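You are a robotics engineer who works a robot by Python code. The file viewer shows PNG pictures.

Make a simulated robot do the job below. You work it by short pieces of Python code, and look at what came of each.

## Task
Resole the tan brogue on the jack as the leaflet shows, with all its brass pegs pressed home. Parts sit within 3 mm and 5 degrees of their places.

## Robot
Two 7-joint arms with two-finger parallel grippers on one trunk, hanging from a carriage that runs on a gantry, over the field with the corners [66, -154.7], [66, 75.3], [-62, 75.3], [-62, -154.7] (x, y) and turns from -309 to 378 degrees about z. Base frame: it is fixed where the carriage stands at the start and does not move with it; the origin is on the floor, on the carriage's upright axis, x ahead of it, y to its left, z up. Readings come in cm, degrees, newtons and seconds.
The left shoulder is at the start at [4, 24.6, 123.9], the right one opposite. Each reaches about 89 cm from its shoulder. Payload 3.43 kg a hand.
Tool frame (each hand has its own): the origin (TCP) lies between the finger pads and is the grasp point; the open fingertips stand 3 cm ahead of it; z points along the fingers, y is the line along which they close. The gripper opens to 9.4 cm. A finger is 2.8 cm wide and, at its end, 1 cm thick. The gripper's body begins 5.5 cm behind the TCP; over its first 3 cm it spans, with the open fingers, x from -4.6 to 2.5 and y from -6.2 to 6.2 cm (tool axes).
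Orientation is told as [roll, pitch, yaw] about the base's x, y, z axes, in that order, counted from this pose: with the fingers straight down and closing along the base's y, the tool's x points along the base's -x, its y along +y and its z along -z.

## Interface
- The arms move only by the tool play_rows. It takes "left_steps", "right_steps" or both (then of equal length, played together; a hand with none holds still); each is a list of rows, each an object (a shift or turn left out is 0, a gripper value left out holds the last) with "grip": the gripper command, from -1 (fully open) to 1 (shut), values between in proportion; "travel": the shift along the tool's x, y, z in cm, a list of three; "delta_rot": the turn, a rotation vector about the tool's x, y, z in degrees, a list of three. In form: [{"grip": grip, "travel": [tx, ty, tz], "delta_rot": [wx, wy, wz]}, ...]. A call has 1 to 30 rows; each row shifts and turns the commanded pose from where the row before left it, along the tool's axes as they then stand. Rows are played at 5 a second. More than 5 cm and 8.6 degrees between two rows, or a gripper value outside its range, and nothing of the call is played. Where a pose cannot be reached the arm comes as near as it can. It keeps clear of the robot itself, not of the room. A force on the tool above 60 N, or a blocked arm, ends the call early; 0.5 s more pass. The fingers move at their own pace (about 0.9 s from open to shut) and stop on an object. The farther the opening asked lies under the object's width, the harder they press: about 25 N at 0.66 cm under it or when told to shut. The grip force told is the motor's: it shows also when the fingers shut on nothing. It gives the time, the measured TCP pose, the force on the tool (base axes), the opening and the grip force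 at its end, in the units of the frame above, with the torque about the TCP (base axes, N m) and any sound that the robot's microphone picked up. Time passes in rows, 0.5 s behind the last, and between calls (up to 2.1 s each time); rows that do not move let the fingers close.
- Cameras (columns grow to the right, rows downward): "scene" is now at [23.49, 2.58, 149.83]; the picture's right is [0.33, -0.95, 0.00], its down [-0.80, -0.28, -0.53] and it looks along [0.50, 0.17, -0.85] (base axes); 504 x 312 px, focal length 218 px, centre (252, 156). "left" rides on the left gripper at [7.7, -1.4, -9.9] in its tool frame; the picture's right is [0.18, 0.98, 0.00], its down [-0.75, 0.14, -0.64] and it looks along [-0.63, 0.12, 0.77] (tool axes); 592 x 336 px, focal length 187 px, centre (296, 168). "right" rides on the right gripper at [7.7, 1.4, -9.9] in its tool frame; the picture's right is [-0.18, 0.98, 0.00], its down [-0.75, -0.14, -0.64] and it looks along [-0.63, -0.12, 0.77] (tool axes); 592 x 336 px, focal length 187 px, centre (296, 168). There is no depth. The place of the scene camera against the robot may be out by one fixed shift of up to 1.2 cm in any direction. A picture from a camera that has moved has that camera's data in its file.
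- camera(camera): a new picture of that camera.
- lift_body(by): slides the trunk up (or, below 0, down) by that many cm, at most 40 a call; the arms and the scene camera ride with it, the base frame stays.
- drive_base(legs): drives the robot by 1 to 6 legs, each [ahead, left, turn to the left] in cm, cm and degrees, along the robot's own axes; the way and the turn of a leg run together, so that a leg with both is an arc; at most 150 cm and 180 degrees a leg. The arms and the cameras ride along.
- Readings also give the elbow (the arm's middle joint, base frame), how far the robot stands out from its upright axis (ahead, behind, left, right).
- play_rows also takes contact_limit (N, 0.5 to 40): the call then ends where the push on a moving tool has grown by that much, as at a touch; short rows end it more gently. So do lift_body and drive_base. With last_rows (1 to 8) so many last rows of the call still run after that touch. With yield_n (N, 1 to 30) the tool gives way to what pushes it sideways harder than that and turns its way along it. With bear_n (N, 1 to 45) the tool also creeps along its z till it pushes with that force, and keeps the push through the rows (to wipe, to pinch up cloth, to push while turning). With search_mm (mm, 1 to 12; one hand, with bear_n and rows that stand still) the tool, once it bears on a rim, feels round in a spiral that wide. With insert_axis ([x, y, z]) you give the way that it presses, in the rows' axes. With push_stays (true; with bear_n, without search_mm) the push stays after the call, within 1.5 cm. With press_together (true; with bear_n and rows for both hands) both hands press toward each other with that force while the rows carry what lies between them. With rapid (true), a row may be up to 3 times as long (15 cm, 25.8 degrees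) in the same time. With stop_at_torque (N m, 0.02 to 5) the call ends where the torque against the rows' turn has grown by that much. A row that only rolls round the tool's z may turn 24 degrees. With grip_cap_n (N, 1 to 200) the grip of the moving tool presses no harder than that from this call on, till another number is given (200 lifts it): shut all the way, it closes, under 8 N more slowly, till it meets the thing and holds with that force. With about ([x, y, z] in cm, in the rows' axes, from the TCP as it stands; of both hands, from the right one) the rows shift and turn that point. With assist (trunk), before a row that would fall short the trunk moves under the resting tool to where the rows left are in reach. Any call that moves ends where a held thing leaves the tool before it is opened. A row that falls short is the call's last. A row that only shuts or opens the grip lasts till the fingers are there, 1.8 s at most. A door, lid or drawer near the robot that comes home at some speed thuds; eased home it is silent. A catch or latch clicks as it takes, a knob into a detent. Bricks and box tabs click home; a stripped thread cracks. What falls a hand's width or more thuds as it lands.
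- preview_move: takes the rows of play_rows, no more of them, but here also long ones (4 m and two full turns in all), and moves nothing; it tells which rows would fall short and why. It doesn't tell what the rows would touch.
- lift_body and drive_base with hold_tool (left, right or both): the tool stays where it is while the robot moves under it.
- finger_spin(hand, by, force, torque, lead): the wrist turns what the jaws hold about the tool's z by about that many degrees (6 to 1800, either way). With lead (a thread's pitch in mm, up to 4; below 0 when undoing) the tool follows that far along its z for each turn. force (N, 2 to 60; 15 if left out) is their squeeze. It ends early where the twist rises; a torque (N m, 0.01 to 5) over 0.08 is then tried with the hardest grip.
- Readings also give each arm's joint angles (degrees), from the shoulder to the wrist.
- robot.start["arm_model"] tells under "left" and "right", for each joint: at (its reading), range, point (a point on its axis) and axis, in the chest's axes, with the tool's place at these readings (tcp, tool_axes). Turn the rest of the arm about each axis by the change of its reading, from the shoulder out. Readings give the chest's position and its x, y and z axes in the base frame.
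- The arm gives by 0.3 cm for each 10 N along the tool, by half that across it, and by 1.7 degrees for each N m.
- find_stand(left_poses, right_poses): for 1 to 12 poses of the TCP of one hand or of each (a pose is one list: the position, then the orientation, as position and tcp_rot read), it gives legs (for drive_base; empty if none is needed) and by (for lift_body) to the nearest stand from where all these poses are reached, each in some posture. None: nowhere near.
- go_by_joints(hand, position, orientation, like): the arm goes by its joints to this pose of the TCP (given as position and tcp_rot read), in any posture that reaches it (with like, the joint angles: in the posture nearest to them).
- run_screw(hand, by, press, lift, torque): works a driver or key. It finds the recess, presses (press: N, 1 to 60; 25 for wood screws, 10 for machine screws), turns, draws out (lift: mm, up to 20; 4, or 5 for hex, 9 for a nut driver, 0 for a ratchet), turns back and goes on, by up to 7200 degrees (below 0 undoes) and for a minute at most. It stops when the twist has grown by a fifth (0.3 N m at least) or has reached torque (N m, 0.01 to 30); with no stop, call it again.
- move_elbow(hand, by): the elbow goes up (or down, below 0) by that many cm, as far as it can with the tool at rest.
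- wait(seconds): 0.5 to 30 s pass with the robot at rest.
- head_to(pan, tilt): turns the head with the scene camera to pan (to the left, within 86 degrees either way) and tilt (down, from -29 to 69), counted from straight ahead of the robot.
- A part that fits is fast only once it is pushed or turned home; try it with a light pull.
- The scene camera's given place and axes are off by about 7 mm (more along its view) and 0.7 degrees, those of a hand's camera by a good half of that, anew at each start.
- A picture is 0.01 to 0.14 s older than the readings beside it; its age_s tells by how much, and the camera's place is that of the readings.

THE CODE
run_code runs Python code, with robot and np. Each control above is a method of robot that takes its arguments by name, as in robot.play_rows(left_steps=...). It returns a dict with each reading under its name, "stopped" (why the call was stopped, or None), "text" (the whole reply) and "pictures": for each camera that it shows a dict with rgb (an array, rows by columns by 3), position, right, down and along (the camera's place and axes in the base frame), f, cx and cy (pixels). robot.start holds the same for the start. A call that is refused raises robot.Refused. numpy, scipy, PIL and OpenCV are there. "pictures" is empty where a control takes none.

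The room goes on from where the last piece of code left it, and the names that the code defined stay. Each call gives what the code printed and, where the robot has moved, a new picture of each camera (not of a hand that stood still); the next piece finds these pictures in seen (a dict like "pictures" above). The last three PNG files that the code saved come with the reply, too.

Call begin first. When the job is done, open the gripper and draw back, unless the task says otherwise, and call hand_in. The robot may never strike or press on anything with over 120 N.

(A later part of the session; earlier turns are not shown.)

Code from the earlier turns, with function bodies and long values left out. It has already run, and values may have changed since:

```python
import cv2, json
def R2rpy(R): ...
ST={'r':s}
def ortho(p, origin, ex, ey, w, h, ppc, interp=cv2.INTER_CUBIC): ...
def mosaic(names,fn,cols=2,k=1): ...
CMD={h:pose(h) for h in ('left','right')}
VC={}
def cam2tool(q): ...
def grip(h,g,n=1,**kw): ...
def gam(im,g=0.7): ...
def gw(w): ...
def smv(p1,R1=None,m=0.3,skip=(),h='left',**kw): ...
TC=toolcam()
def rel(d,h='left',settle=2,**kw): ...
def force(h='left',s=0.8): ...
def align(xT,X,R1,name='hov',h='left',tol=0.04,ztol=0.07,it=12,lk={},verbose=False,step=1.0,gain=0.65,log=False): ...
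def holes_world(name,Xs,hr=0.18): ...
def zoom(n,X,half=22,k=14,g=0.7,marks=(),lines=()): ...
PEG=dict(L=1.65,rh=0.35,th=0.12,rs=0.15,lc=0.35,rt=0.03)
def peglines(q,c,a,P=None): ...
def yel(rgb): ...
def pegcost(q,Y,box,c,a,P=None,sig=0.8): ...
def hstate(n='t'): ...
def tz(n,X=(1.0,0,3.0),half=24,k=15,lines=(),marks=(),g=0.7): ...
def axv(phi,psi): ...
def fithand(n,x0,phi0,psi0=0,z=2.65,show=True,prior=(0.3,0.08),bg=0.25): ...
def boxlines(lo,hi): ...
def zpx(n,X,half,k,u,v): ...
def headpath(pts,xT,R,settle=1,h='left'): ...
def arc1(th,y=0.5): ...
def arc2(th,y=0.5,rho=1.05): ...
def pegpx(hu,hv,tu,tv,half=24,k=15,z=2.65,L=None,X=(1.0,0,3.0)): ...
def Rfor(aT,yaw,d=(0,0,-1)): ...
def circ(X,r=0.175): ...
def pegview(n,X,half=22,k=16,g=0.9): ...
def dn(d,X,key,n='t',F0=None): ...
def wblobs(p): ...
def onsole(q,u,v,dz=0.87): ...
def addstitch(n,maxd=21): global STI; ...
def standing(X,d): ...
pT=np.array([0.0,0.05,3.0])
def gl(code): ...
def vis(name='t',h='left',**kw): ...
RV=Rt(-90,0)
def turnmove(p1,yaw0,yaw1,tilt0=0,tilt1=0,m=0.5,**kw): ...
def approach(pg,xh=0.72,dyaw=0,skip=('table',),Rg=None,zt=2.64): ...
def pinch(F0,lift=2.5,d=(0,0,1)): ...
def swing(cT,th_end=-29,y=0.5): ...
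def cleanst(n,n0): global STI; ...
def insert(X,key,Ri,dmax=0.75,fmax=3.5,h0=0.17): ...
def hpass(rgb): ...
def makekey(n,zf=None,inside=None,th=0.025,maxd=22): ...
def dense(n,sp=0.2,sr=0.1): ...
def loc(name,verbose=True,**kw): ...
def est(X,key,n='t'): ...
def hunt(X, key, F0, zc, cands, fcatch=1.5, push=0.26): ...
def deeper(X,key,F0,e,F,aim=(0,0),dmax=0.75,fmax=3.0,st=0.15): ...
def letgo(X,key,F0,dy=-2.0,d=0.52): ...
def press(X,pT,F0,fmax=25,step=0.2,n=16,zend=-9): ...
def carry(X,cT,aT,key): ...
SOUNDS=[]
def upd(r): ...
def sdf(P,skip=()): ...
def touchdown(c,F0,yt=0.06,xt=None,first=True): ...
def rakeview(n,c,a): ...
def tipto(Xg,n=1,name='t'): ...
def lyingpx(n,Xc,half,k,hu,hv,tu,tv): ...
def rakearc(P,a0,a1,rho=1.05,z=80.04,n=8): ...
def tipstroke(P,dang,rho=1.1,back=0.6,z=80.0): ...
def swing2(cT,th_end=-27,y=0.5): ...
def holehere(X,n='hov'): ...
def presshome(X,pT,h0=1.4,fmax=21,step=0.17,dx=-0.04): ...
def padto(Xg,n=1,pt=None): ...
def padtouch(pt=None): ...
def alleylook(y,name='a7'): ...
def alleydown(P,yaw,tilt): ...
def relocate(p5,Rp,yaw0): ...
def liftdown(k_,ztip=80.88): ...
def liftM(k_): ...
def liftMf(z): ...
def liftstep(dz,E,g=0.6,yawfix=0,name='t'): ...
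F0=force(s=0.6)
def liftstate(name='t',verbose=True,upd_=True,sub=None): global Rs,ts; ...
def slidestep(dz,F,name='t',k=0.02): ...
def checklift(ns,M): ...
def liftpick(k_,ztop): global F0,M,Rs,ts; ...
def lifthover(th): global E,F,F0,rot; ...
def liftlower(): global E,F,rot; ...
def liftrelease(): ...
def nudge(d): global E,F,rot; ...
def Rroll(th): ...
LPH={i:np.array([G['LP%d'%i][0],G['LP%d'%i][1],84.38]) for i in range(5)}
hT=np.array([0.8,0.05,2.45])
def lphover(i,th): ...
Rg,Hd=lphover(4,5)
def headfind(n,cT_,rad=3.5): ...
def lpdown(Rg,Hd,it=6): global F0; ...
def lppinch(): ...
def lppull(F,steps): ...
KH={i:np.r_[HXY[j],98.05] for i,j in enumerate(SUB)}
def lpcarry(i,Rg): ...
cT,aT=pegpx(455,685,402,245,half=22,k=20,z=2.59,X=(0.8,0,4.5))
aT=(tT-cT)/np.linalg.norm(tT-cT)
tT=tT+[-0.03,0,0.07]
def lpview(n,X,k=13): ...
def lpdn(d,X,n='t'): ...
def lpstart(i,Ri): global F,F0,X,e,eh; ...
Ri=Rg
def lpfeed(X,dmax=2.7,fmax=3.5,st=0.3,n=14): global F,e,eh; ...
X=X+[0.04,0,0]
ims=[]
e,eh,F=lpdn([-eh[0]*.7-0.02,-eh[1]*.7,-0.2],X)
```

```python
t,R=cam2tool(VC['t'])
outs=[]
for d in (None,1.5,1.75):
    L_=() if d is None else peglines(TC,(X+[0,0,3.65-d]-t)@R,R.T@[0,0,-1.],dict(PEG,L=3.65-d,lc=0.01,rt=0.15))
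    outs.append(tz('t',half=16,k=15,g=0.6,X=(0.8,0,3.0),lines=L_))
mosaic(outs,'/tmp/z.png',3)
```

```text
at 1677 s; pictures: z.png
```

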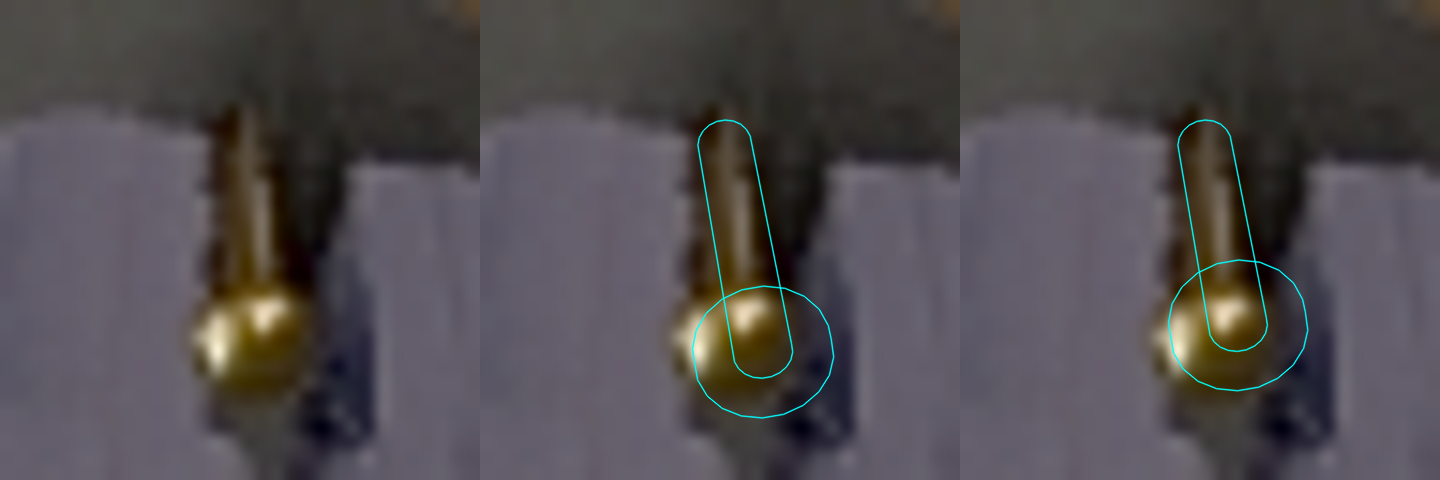

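```python
e,eh,F=lpdn([0.06,-0.07,0.15],X)
r=grip('left',gw(0.1),grip_cap_n=14);print(r['left_grip_width'],r['left_grasp_force'])
ims=[tz('t',half=16,k=11,g=0.6,X=(0.8,0,3.0))]
for i in range(3):
    e,eh,F=lpdn([-eh[0]*.5,-eh[1]*.5,0.13],X);ims.append(tz('t',half=16,k=11,g=0.6,X=(0.8,0,3.0)))
mosaic(ims,'/tmp/z.png',4)
```

```text
tip [-0.04, 0.11, -1.98] head [-0.08, 0.04] F [0.2, 0.4, 0.4] w 0.63  
0.6 14.3
tip [-0.02, 0.03, -1.89] head [-0.04, -0.04] F [-0.6, 0.3, -0.4] w 0.59  
tip [0.01, 0.01, -1.73] head [-0.02, -0.06] F [0.3, 0.4, 0.1] w 0.59  
tip [0.01, 0.02, -1.63] head [-0.02, -0.05] F [-0.3, 0.1, 0.1] w 0.59
at 1681 s; pictures: scene, left, z.png
```

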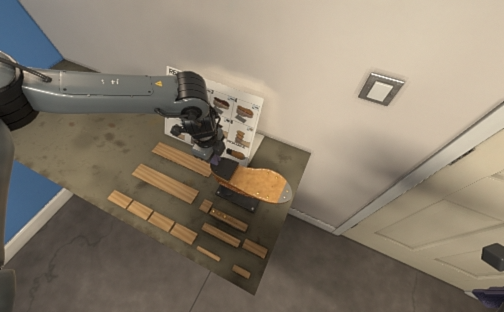

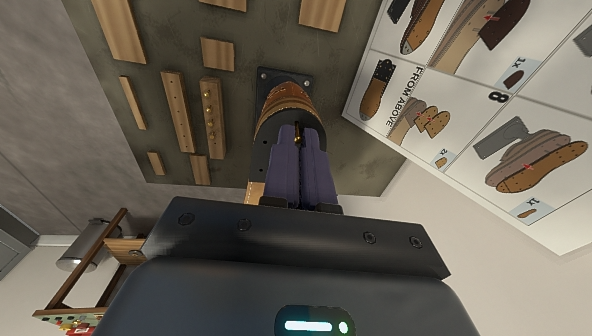

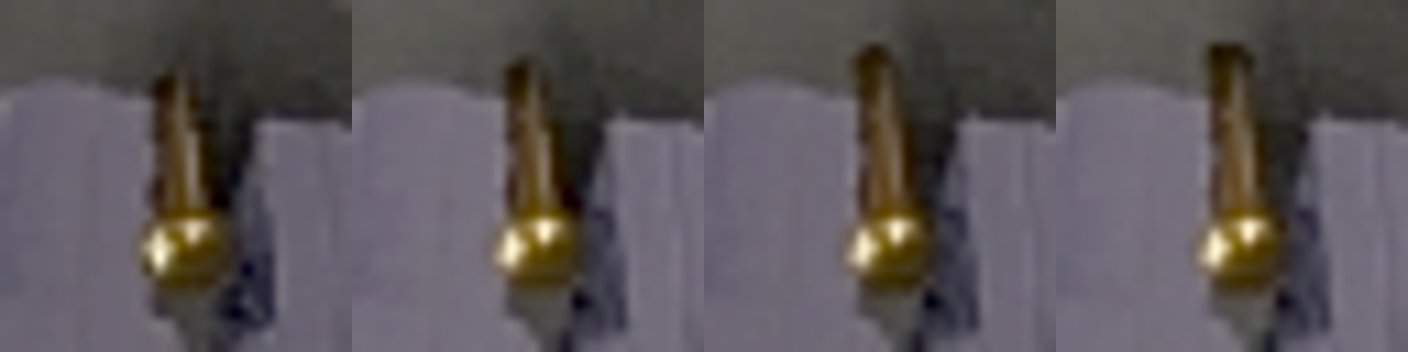

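```python
cT=cT-0.5*aT;tT=tT-0.5*aT
ims=[]
for i in range(7):
    e,eh,F=lpdn([-eh[0]*.5-0.01,-eh[1]*.5,-0.15],X);ims.append(tz('t',half=16,k=11,g=0.6,X=(0.8,0,3.0)))
    if F[2]>7.5: break
mosaic(ims[-4:],'/tmp/z.png',4)
```

```text
tip [0.06, 0.04, -1.31] head [0.02, -0.03] F [-0.2, 0.2, 0.4] w 0.59  
tip [0.06, 0.04, -1.35] head [0.03, -0.03] F [0.1, 0.2, 1.8] w 0.59  
tip [0.04, 0.11, -1.44] head [0.01, 0.04] F [-0.4, -0.2, 3.4] w 0.59  
tip [0.01, 0.11, -1.53] head [-0.03, 0.04] F [0.1, 0.2, 5.2] w 0.59  
tip [0.09, 0.12, -1.69] head [0.06, 0.04] F [-0.5, 0.1, 3.8] w 0.59  
tip [0.07, 0.13, -1.88] head [0.04, 0.06] F [-0.3, -0.2, 3.5] w 0.59  
tip [0.04, 0.12, -2.05] head [-0.0, 0.04] F [0.1, 0.5, 3.7] w 0.6
at 1688 s; pictures: scene, left, z.png
```

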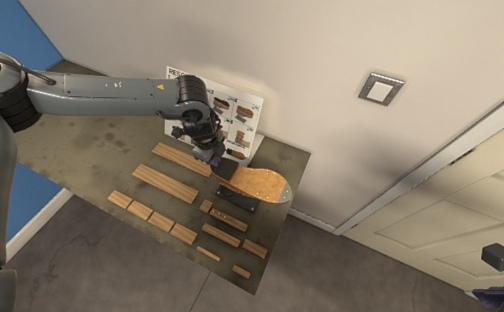

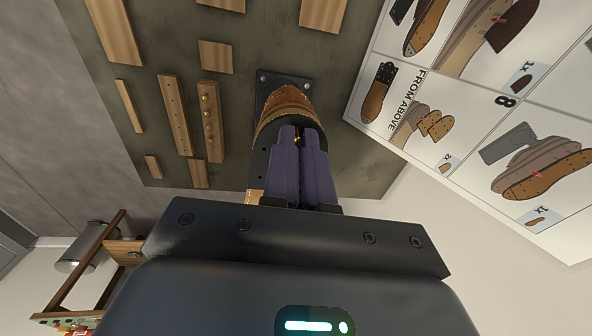

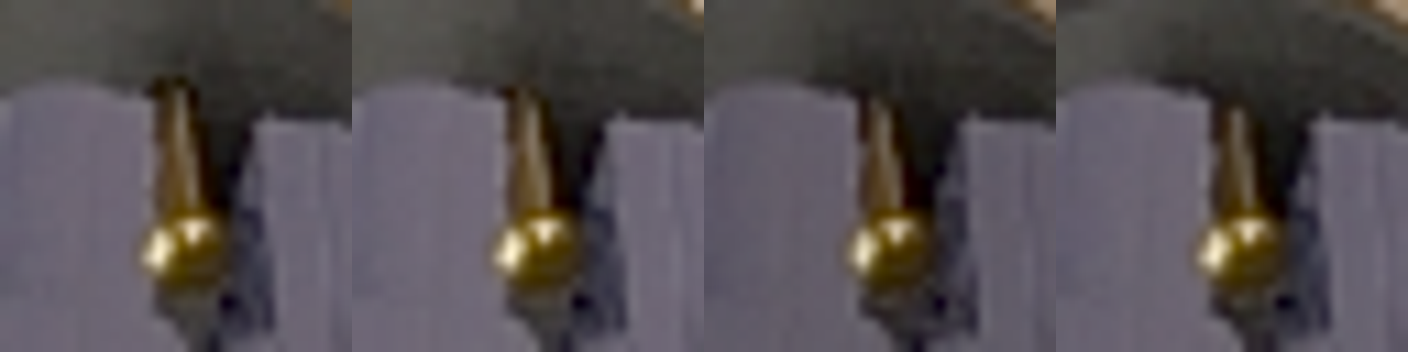

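```python
lpfeed(X,dmax=2.4,fmax=7,st=0.18)
def lpletgo(X,d):
    r=grip('left',gw(1.7),grip_cap_n=200);print(r['left_grip_width'],force(s=0.5)-F0)
    vis('t0',sync=True)
    rel([0,0,2.2],n=3)
    smv(X+[0,-2.0,3.6]-RV@pT,RV,step=1.5,settle=2)
    vis('t',verbose=True)
    mosaic([zoom(n,X+[0,0,0.7],half=18,k=13,g=0.7,lines=l)[0] for n in('t0','t') for l in((),peglines(VC[n],X+[0,0,3.68-d],np.array([0,0,-1.]),dict(PEG,L=3.68-d,lc=0.01,rt=0.15)))],'/tmp/z.png',2)
lpletgo(X,-e[2])
```

```text
tip [0.02, 0.12, -2.13] head [-0.03, 0.05] F [-0.2, 0.6, 5.5] w 0.6  
left t 1689.3 pos [80.38, 8.02, 101.76] rot [5.1, 0.2, -90.0] F [-0.6, 0.9, 5.1] T [0.07, 0.0, 0.01] w 0.6 g 14.2 stop None
    cmd [ 80.06   7.89 101.36] meas-cmd [0.32 0.13 0.4 ] rot err 0.22 q [103.7, 46.9, -121.6, 100.1, -64.3, 1.6, 51.7]
tip [0.08, 0.06, -2.17] head [0.04, -0.02] F [-0.5, 0.7, 6.7] w 0.6  
tip [0.05, -0.05, -2.33] head [0.01, -0.13] F [0.2, 1.2, 7.7] w 0.6  
1.68 [-0.4   0.2   0.29]
t n (5, 56, 0) med 0.07 ex [ 0.02  0.04  0.05  0.01 -0.01 -0.04] tool [ 80.36   6.92 104.36] [ -0.19  -0.08 -90.  ]
at 1694 s; pictures: scene, left, z.png
```

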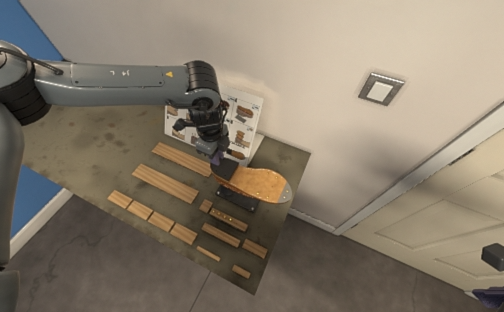

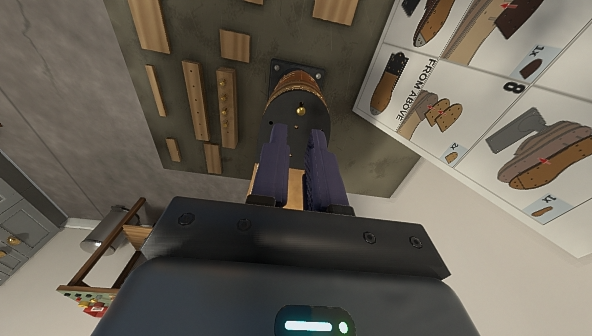

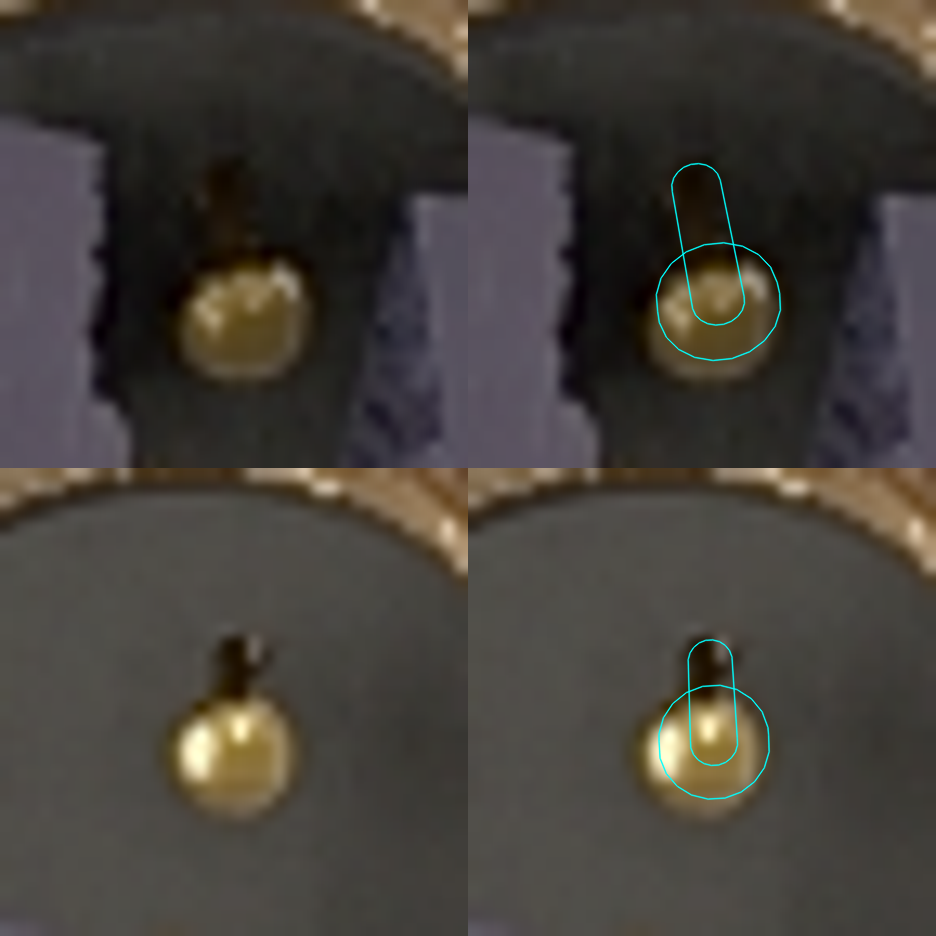

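```python
X=KH[0].copy()
n0=len(SOUNDS)
e,F=presshome(X,pT,h0=2.0,fmax=24,step=0.18,dx=-0.04)
print(SOUNDS[n0:])
```

```text
align 3 err [0.025, -0.058, -0.031] rot [-0.01  0.2  -0.  ] F [0.1, 0.3, -0.5] 
tips-hole [0.03, -0.02, 1.78] F [-0.0, -0.2, -0.2]  
tips-hole [0.0, -0.03, 1.67] F [0.7, 1.0, 1.7]  
tips-hole [0.05, -0.02, 1.66] F [-0.3, 0.9, 5.3]  
tips-hole [0.09, -0.05, 1.64] F [-0.2, 1.0, 8.8]  
tips-hole [0.09, -0.01, 1.6] F [-0.3, 0.5, 10.0]  
tips-hole [0.09, -0.03, 1.52] F [-0.6, 1.6, 12.7]  
tips-hole [0.09, -0.02, 1.48] F [-0.2, 0.5, 14.7]  
tips-hole [0.11, -0.03, 1.18] F [-1.3, 1.1, 10.3]  
tips-hole [0.08, -0.05, 1.01] F [-0.6, 1.4, 11.1]  
tips-hole [0.09, -0.04, 0.72] F [-0.8, 0.6, 11.5]  
tips-hole [0.05, -0.01, 0.51] F [-0.0, 0.6, 10.5]  
tips-hole [0.05, -0.0, 0.41] F [0.9, 1.2, 11.1]  
  ** 1706.7 heard: snap
tips-hole [0.05, -0.01, 0.17] F [0.1, -0.3, 11.0]  ['heard: snap']
tips-hole [0.06, 0.01, 0.14] F [-0.3, -1.4, 13.8]  
tips-hole [0.07, 0.01, 0.12] F [-1.6, 0.2, 16.7]  
tips-hole [0.09, 0.02, 0.1] F [-3.2, 0.0, 21.8]  
tips-hole [0.11, 0.01, 0.08] F [-4.6, 1.0, 25.6]  
[(1706.7, 'heard: snap')]
at 1711 s; pictures: scene, left
```

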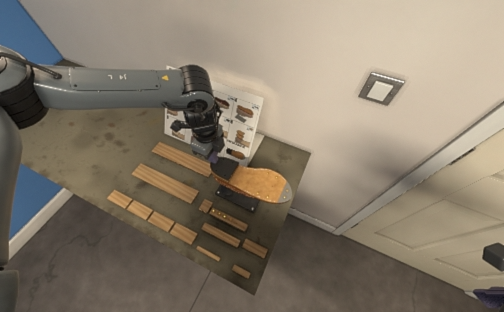

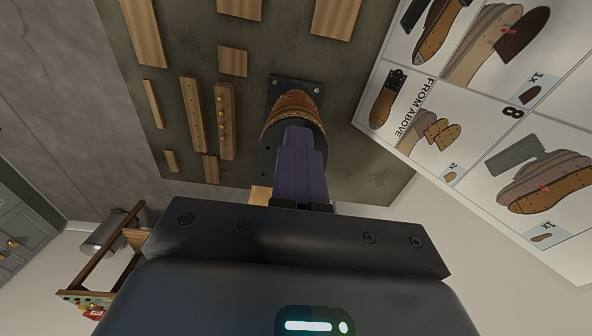

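```python
def heelview():
    grip('left',gw(1.7),grip_cap_n=200)
    smv(np.array([80.455,-0.5,101.5])-RV@pT,RV,step=2,settle=2)
    vis('hv',verbose=True)
    W=holes_world('hv',[KH[j] for j in range(5)]);print([None if w is None else (w-KH[j])[:2].round(3).tolist() for j,w in enumerate(W)])
    cv2.imwrite('/tmp/h.png',gam(ortho(VC['hv'],[80.455,5.5,98.05],[1,0,0],[0,-1,0],9,10,70))[...,::-1])
def torack(i,th):
    Rg=Rroll(th)
    smv([74,-1,106],RV,step=3)
    smv([67.3,LPH[i][1]-0.8,100],Rg,step=3)
    return lphover(i,th)
heelview()
Rg,Hd=torack(3,4.5)
```

```text
hv n (6, 31, 8) med 0.11 ex [-0.05 -0.03  0.02 -0.04 -0.    0.  ] tool [ 80.3   -0.35 104.39] [ -0.13   0.05 -89.97]
[None, [-0.015, -0.047], [0.009, -0.011], [-0.049, -0.041], [-0.033, -0.013]]
[(1.08, 'body', 'shoe'), (2.84, 'body', 'heel'), (3.1, 'fingers', 'srack'), (3.68, 'fingers', 'table')]
t n (5, 0, 16) med 0.15 ex [-0.01 -0.06  0.02  0.04 -0.08 -0.05] tool [67.59 -3.29 91.92] [  4.58   0.11 -89.9 ]
t n (3, 0, 0) med 0.09 ex [-0.07  0.02 -0.02  0.03  0.04  0.03] tool [69.04 -3.21 87.98] [  4.65   0.09 -89.84]
align 1 err [-0.057, -0.015, -0.061] rot [ 0.07 -0.12  0.21] F [0.2, 0.3, 0.2] [[-0.06, -0.02, -0.06]]
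at 1719 s; pictures: scene, left, h.png, z.png
```

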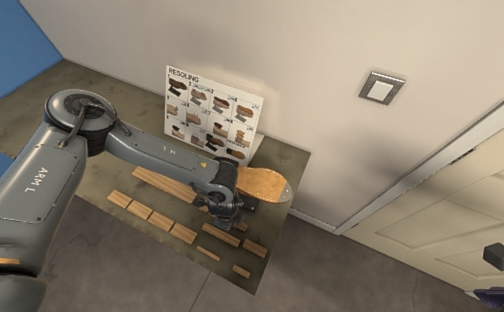

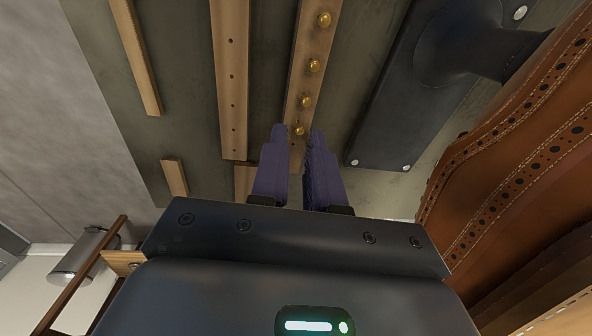

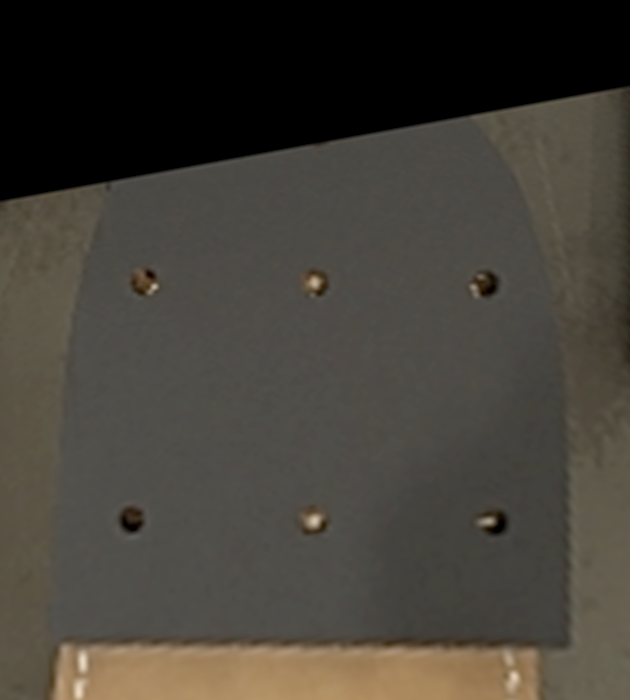

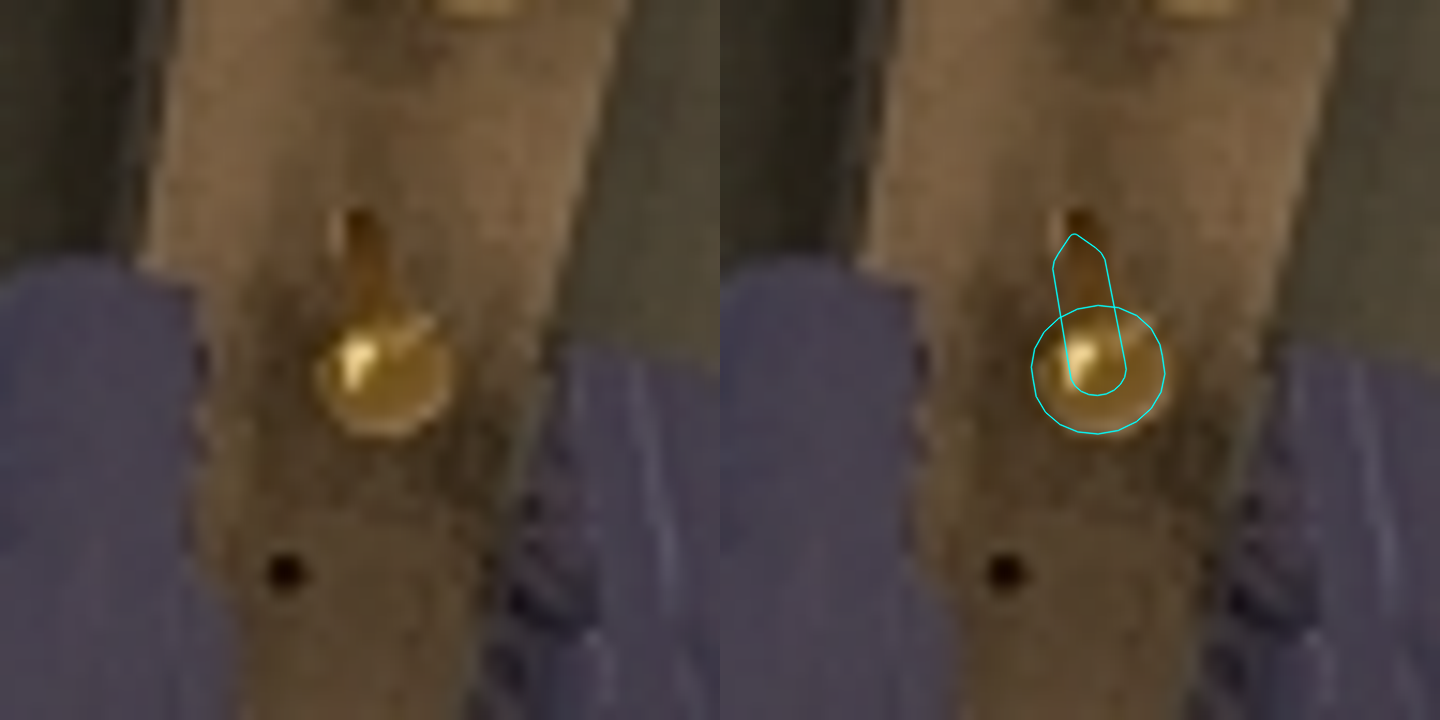

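```python
def lptake():
    global Hd,F
    Hd=lpdown(Rg,Hd)
    t,R=cam2tool(VC['t']);c=(Hd-t)@R
    assert abs(c[1]-hT[1])<0.09,c
    F=lppinch()
    assert 0.5<ST['r']['left_grip_width']<0.75
    F=lppull(F,[0.25,0.35,0.4,0.4,0.4,0.4,0.5,0.7])
    return c
cg=lptake()
```

```text
head here [69.3  -2.49 84.38] 0.12117235048141911
head-aim [0.124, 0.006, 0.027] 0.12 [ 0.7 -0.5 -0.4]
1.1 0.0
0.6 10.2 None [0.56 0.23 0.32]
[0.07, -0.08, 0.26] F [0.4, 0.3, 0.3] w 0.6 10.2 
[0.08, -0.07, 0.73] F [-0.1, 0.3, 0.5] w 0.62 10.6 
[0.06, -0.0, 1.05] F [-0.3, 0.4, 0.5] w 0.62 10.5 
[0.07, 0.0, 1.43] F [0.2, -0.0, 0.1] w 0.62 10.4 
[0.03, -0.03, 1.89] F [0.4, 0.6, 0.1] w 0.62 11.0 
[0.15, -0.01, 2.26] F [0.2, 0.2, 0.5] w 0.62 10.7 
[0.04, -0.07, 2.72] F [0.1, 0.2, 0.5] w 0.62 10.9 
[0.14, 0.02, 3.4] F [0.1, 0.1, 0.2] w 0.62 10.3
at 1730 s; pictures: scene, left, z.png
```

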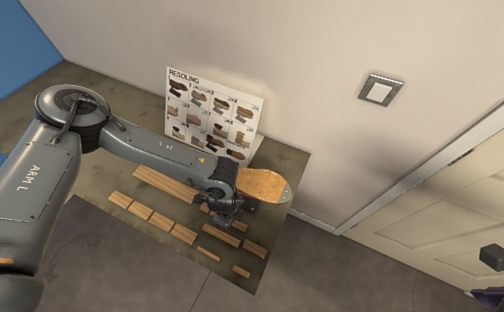

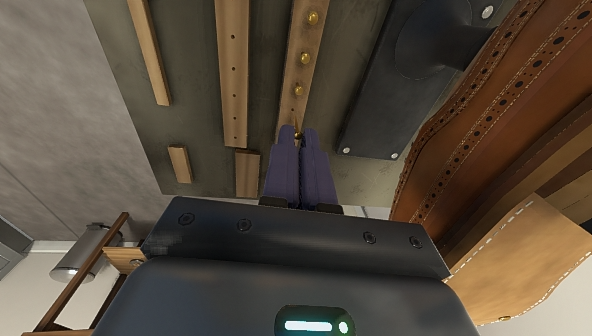

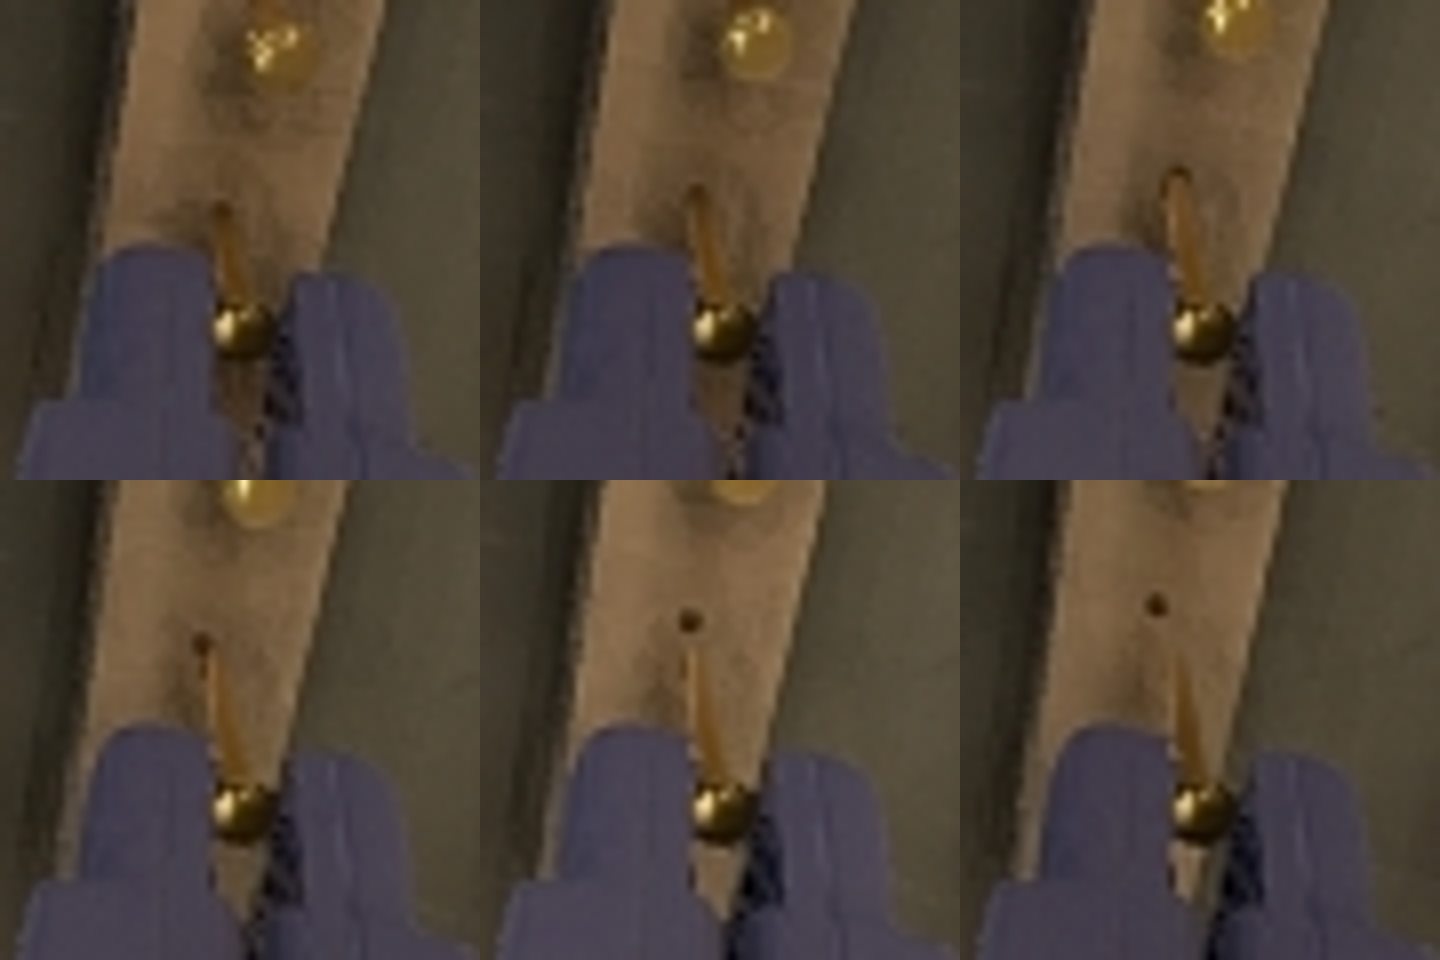

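```python
def lpcarry(Rg):
    p=CMD['left'][0]
    smv([p[0]-1.5,p[1]+0.3,p[2]+4],step=1.5,skip=('lpegs',))
    smv([68.5,3,106.5],step=2.5)
    r=smv(np.array([81.6,5.9,98.05+1.5+3.65])-Rg@hT,Rg,step=2.5,settle=3)
    print(r['left_grip_width'],r['left_grasp_force'])
    t,R=vis('t',verbose=True)
    W=holes_world('t',[KH[j] for j in range(5)]);print([None if w is None else (w-KH[j])[:2].round(3).tolist() for j,w in enumerate(W)])
    cv2.imwrite('/tmp/h.png',gam(ortho(VC['t'],[80.455,5.5,98.05],[1,0,0],[0,-1,0],9,10,50))[...,::-1])
    mosaic([tz('t',half=22,k=20,g=0.7,X=(0.8,0,4.5))],'/tmp/z.png',1)
lpcarry(Rg)
```

```text
0.62 10.4
t n (6, 57, 0) med 0.06 ex [-0.    0.02  0.06 -0.04  0.03 -0.06] tool [ 81.42   5.19 105.65] [  4.49   0.05 -89.88]
[[-0.078, 0.02], [-0.003, -0.025], [0.014, 0.011], None, [-0.02, -0.004]]
at 1735 s; pictures: scene, left, h.png, z.png
```

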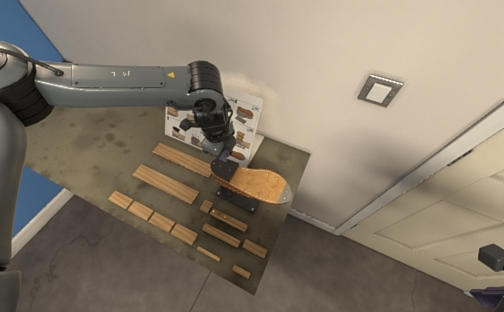

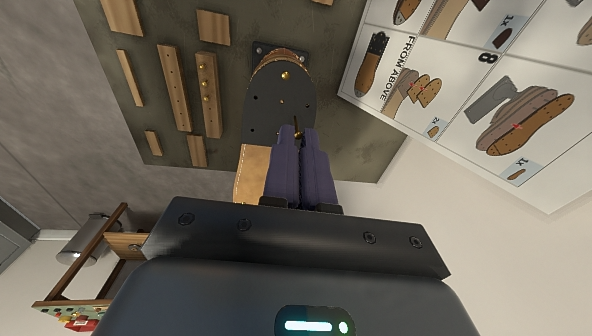

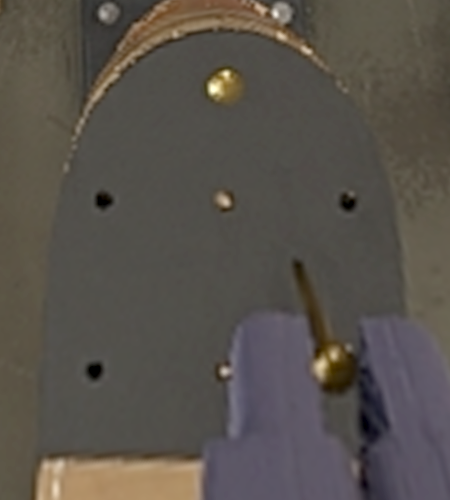

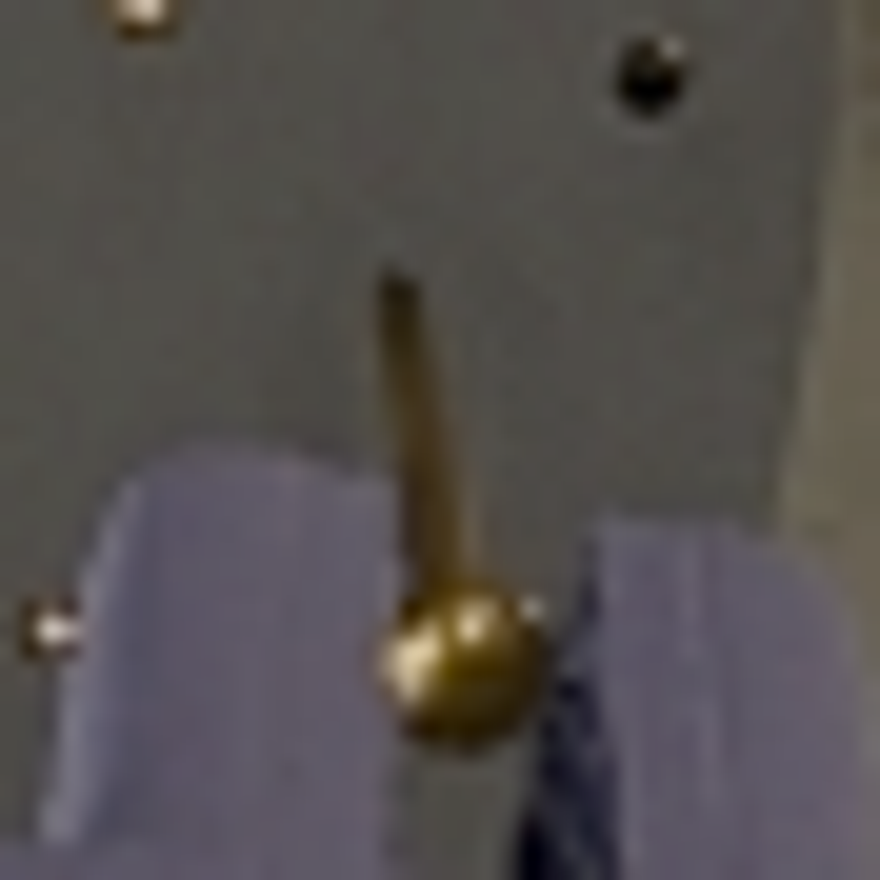

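```python
PEG['L']=3.72
cT,aT=pegpx(465,668,395,266,half=22,k=20,z=cg[2],X=(0.8,0,4.5));tT=cT+aT*PEG['L']
print('axis in world',(CMD['left'][1]@aT).round(3))
r=grip('left',gw(0.1),grip_cap_n=13);print(r['left_grip_width'],r['left_grasp_force'])
vis('t');cv2.imwrite('/tmp/h.png',tz('t',half=22,k=14,g=0.7,X=(0.8,0,4.5),lines=peglines(TC,cT,aT))[...,::-1])
Ri=Rfor(aT,-90);print(R2rpy(Ri))
```

```text
head [0.903, 0.009, 2.477] phi 91.9 psi -4.2 tip [0.78, -0.264, 6.185]
axis in world [ 0.01 -0.03 -1.  ]
0.62 12.1
[  4.2    1.88 -89.93]
at 1736 s; pictures: scene, h.png
```

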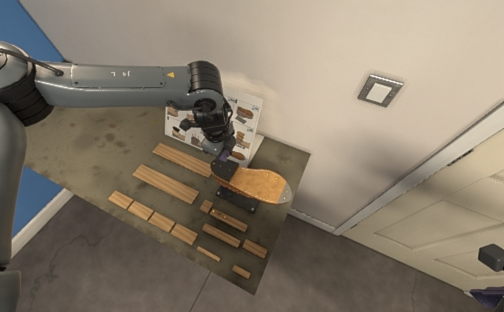

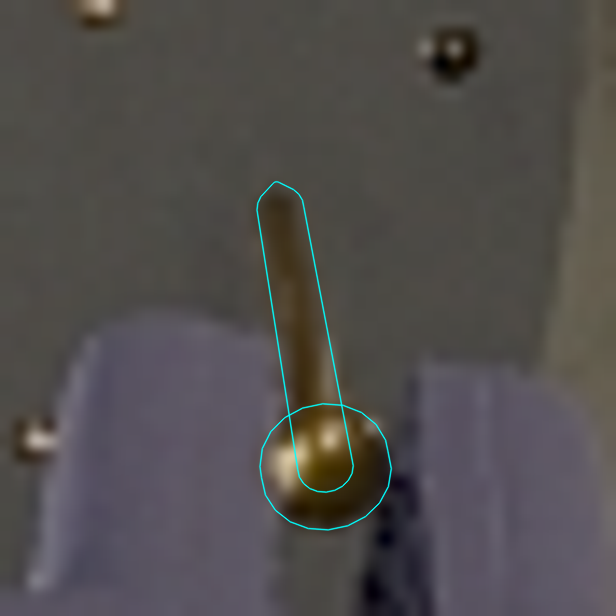

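```python
def lpstart(i,Ri):
    global F0,e,eh,F,X
    X=KH[i].copy()
    smv(X+[0,-0.3,0.8]-Ri@tT,Ri,step=1.5,settle=2)
    t,R=vis('t');W=holes_world('t',[X])[0];print('hole offset',None if W is None else (W-X).round(3))
    if W is not None and np.linalg.norm(W-X)<0.1: X=X+0.7*(W-X)
    t,R=align(tT,X+[0,0,0.25],Ri,log=True,tol=0.04,ztol=0.07);ims=[lpview('hov',X)]
    F0=force(s=0.6);e=t+R@tT-X
    e,eh,F=lpdn([-e[0]*.5,-e[1]*.5,-e[2]-0.25],X);ims.append(lpview('t',X))
    if F[2]<1.5:
        e,eh,F=lpdn([-eh[0]*.4,-eh[1]*.4,-0.25],X);ims.append(lpview('t',X))
    mosaic(ims,'/tmp/z.png',3)
lpstart(3,Rg)
```

```text
hole offset [ 0.01 -0.03  0.  ]
align 4 err [0.019, 0.028, -0.008] rot [ 0.06 -0.02  0.16] F [0.7, 0.5, 0.9] [[-0.03, 0.03, 0.09], [0.08, 0.05, -0.03], [-0.1, -0.03, -0.02], [0.02, 0.03, -0.01]]
tip [-0.01, -0.01, -0.32] head [-0.03, 0.11] F [-0.0, 0.0, -0.0] w 0.62  
tip [0.02, -0.04, -0.51] head [-0.0, 0.08] F [0.0, -0.3, -0.1] w 0.62
at 1742 s; pictures: scene, left, z.png
```

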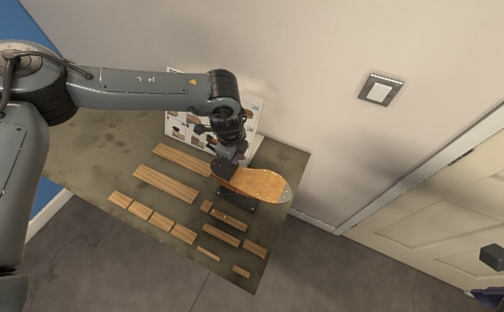

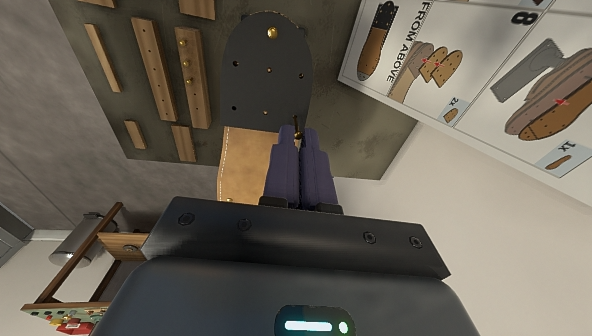

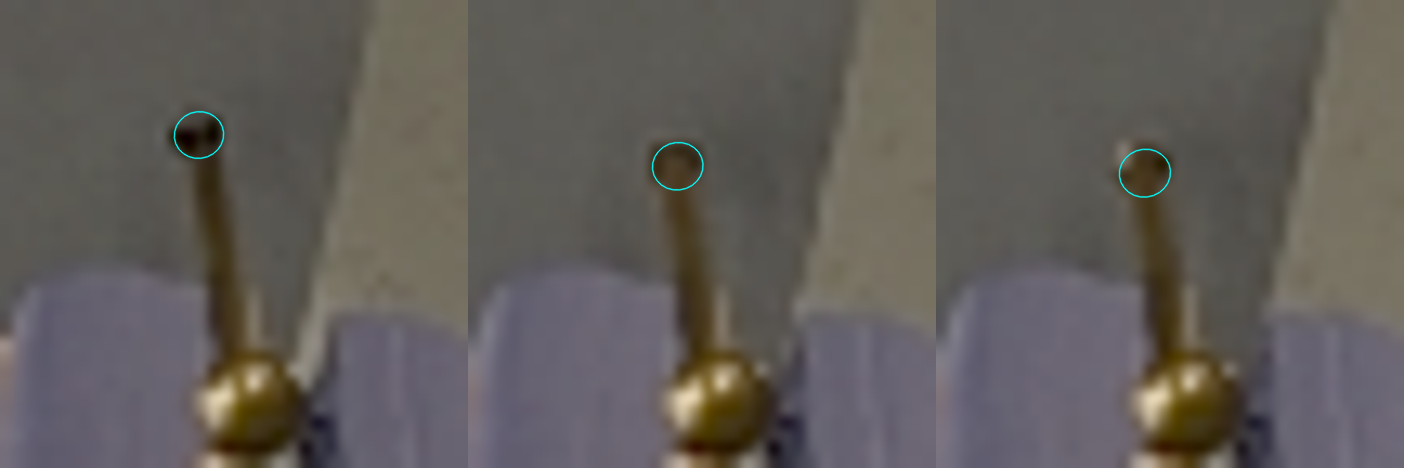

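```python
lpfeed(X,dmax=1.25,fmax=3,st=0.3)
lpfeed(X,dmax=2.3,fmax=6.5,st=0.2)
lpletgo(X,-e[2])
```

```text
tip [0.06, -0.15, -0.81] head [0.04, -0.03] F [0.3, 0.0, 0.2] w 0.62  
tip [0.02, -0.05, -1.11] head [-0.0, 0.08] F [0.3, -0.2, 0.5] w 0.62  
tip [0.04, -0.05, -1.28] head [0.02, 0.07] F [-0.4, 0.3, 0.7] w 0.62  
tip [0.04, -0.05, -1.35] head [0.02, 0.07] F [-0.6, -0.4, 2.0] w 0.62  
tip [0.04, -0.13, -1.49] head [0.01, -0.01] F [-0.4, 0.1, 4.3] w 0.62  
tip [-0.0, -0.17, -1.75] head [-0.03, -0.05] F [0.0, 0.3, 4.0] w 0.62  
tip [-0.01, -0.11, -1.92] head [-0.04, 0.01] F [0.4, -0.5, 4.2] w 0.62  
tip [0.01, -0.1, -2.11] head [-0.01, 0.02] F [-0.2, 0.1, 5.7] w 0.62  
tip [-0.02, -0.12, -2.18] head [-0.04, -0.01] F [0.0, 0.6, 6.4] w 0.62  
tip [0.03, -0.11, -2.31] head [0.01, 0.01] F [-0.1, 0.6, 6.9] w 0.62  
1.7 [ 0.05 -0.02 -0.16]
t n (6, 40, 7) med 0.1 ex [-0.17 -0.   -0.04 -0.05 -0.16  0.04] tool [ 82.92   1.1  104.51] [  0.15  -0.15 -89.88]
at 1754 s; pictures: scene, left, z.png
```

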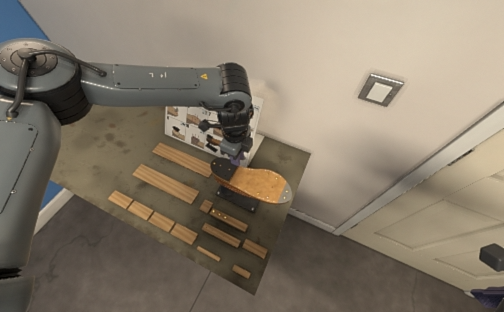

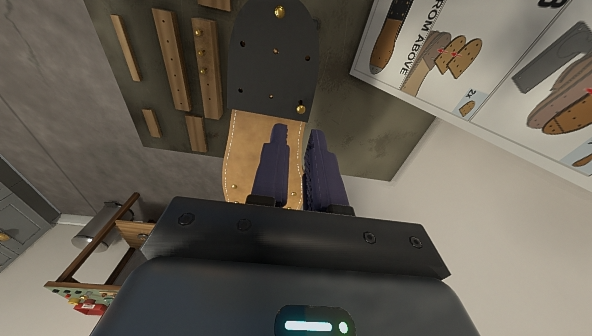

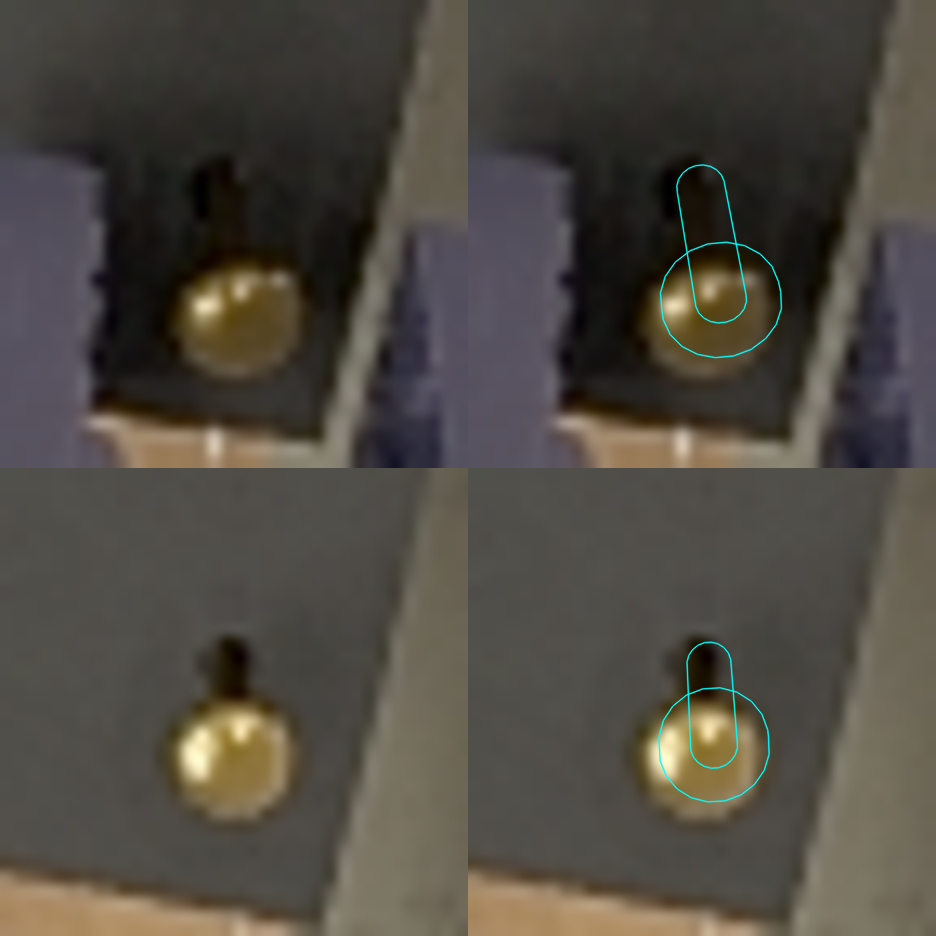

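```python
X=KH[3]+[-0.05,0,0]
n0=len(SOUNDS)
e,F=presshome(X,pT,h0=2.0,fmax=22,step=0.19,dx=-0.05)
print(SOUNDS[n0:])
```

```text
align 3 err [0.006, -0.012, 0.017] rot [-0.19 -0.02  0.05] F [0.4, -0.4, 0.0] 
tips-hole [-0.03, -0.02, 1.84] F [0.6, 0.0, -0.0]  
tips-hole [-0.04, -0.01, 1.69] F [0.3, -0.3, 0.7]  
tips-hole [-0.02, 0.01, 1.68] F [-0.0, -0.1, 2.6]  
tips-hole [0.09, 0.01, 1.65] F [-1.0, 0.4, 8.7]  
tips-hole [0.13, 0.06, 1.59] F [-2.1, -0.1, 10.5]  
tips-hole [0.14, 0.02, 1.51] F [-2.1, 0.8, 13.9]  
tips-hole [0.06, -0.02, 1.27] F [-2.1, 1.1, 13.7]  
tips-hole [-0.01, -0.02, 1.11] F [-0.4, 0.8, 10.9]  
tips-hole [0.03, -0.04, 0.87] F [-0.3, 1.7, 10.7]  
tips-hole [0.01, -0.0, 0.65] F [-0.6, 1.4, 11.1]  
tips-hole [0.05, 0.04, 0.56] F [-1.1, 0.3, 11.0]  
  ** 1766.4 heard: snap
tips-hole [-0.0, 0.01, 0.28] F [-1.0, 0.9, 11.1]  ['heard: snap']
tips-hole [0.05, 0.02, 0.14] F [-2.4, 1.1, 12.8]  
tips-hole [0.05, 0.01, 0.1] F [-3.4, 2.8, 17.2]  
tips-hole [0.05, 0.01, 0.08] F [-3.8, 1.8, 19.9]  
tips-hole [0.06, 0.01, 0.07] F [-4.7, 2.3, 22.1]  
[(1766.4, 'heard: snap')]
at 1771 s; pictures: scene, left
```

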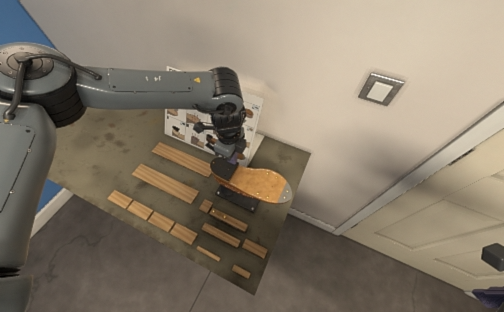

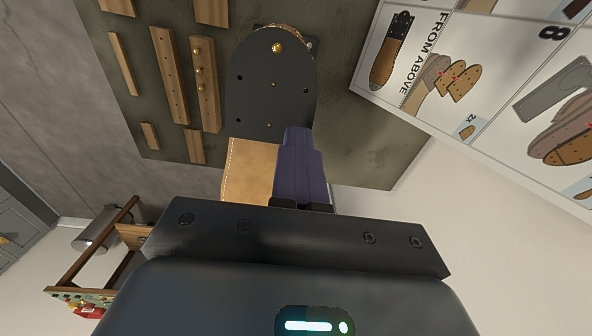

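```python
def heelview():
    grip('left',gw(1.7),grip_cap_n=200)
    smv(np.array([80.455,1.0,102.5])-RV@pT,RV,step=2,settle=2)
    vis('hv',verbose=True)
    cv2.imwrite('/tmp/h.png',gam(ortho(VC['hv'],[80.455,5.5,98.05],[1,0,0],[0,-1,0],9,10,60))[...,::-1])
heelview()
Rg,Hd=torack(2,4)
```

```text
hv n (6, 37, 2) med 0.06 ex [ 0.05  0.   -0.01 -0.01  0.03  0.04] tool [ 80.18   1.05 105.51] [  0.07   0.17 -90.27]
[(1.32, 'body', 'shoe'), (2.07, 'body', 'heel'), (3.11, 'fingers', 'srack'), (3.7, 'fingers', 'table')]
t n (6, 0, 12) med 0.11 ex [ 0.03 -0.09 -0.    0.09  0.01 -0.01] tool [67.69 -0.8  91.69] [  3.94   0.16 -90.16]
t n (4, 0, 0) med 0.07 ex [ 0.03  0.01 -0.03  0.03 -0.03  0.06] tool [69.08 -0.81 88.03] [  4.08   0.13 -90.16]
align 1 err [-0.058, -0.038, -0.041] rot [ 0.08  0.02 -0.11] F [0.7, -0.6, 0.3] [[-0.06, -0.04, -0.04]]
at 1778 s; pictures: scene, left, h.png, z.png
```

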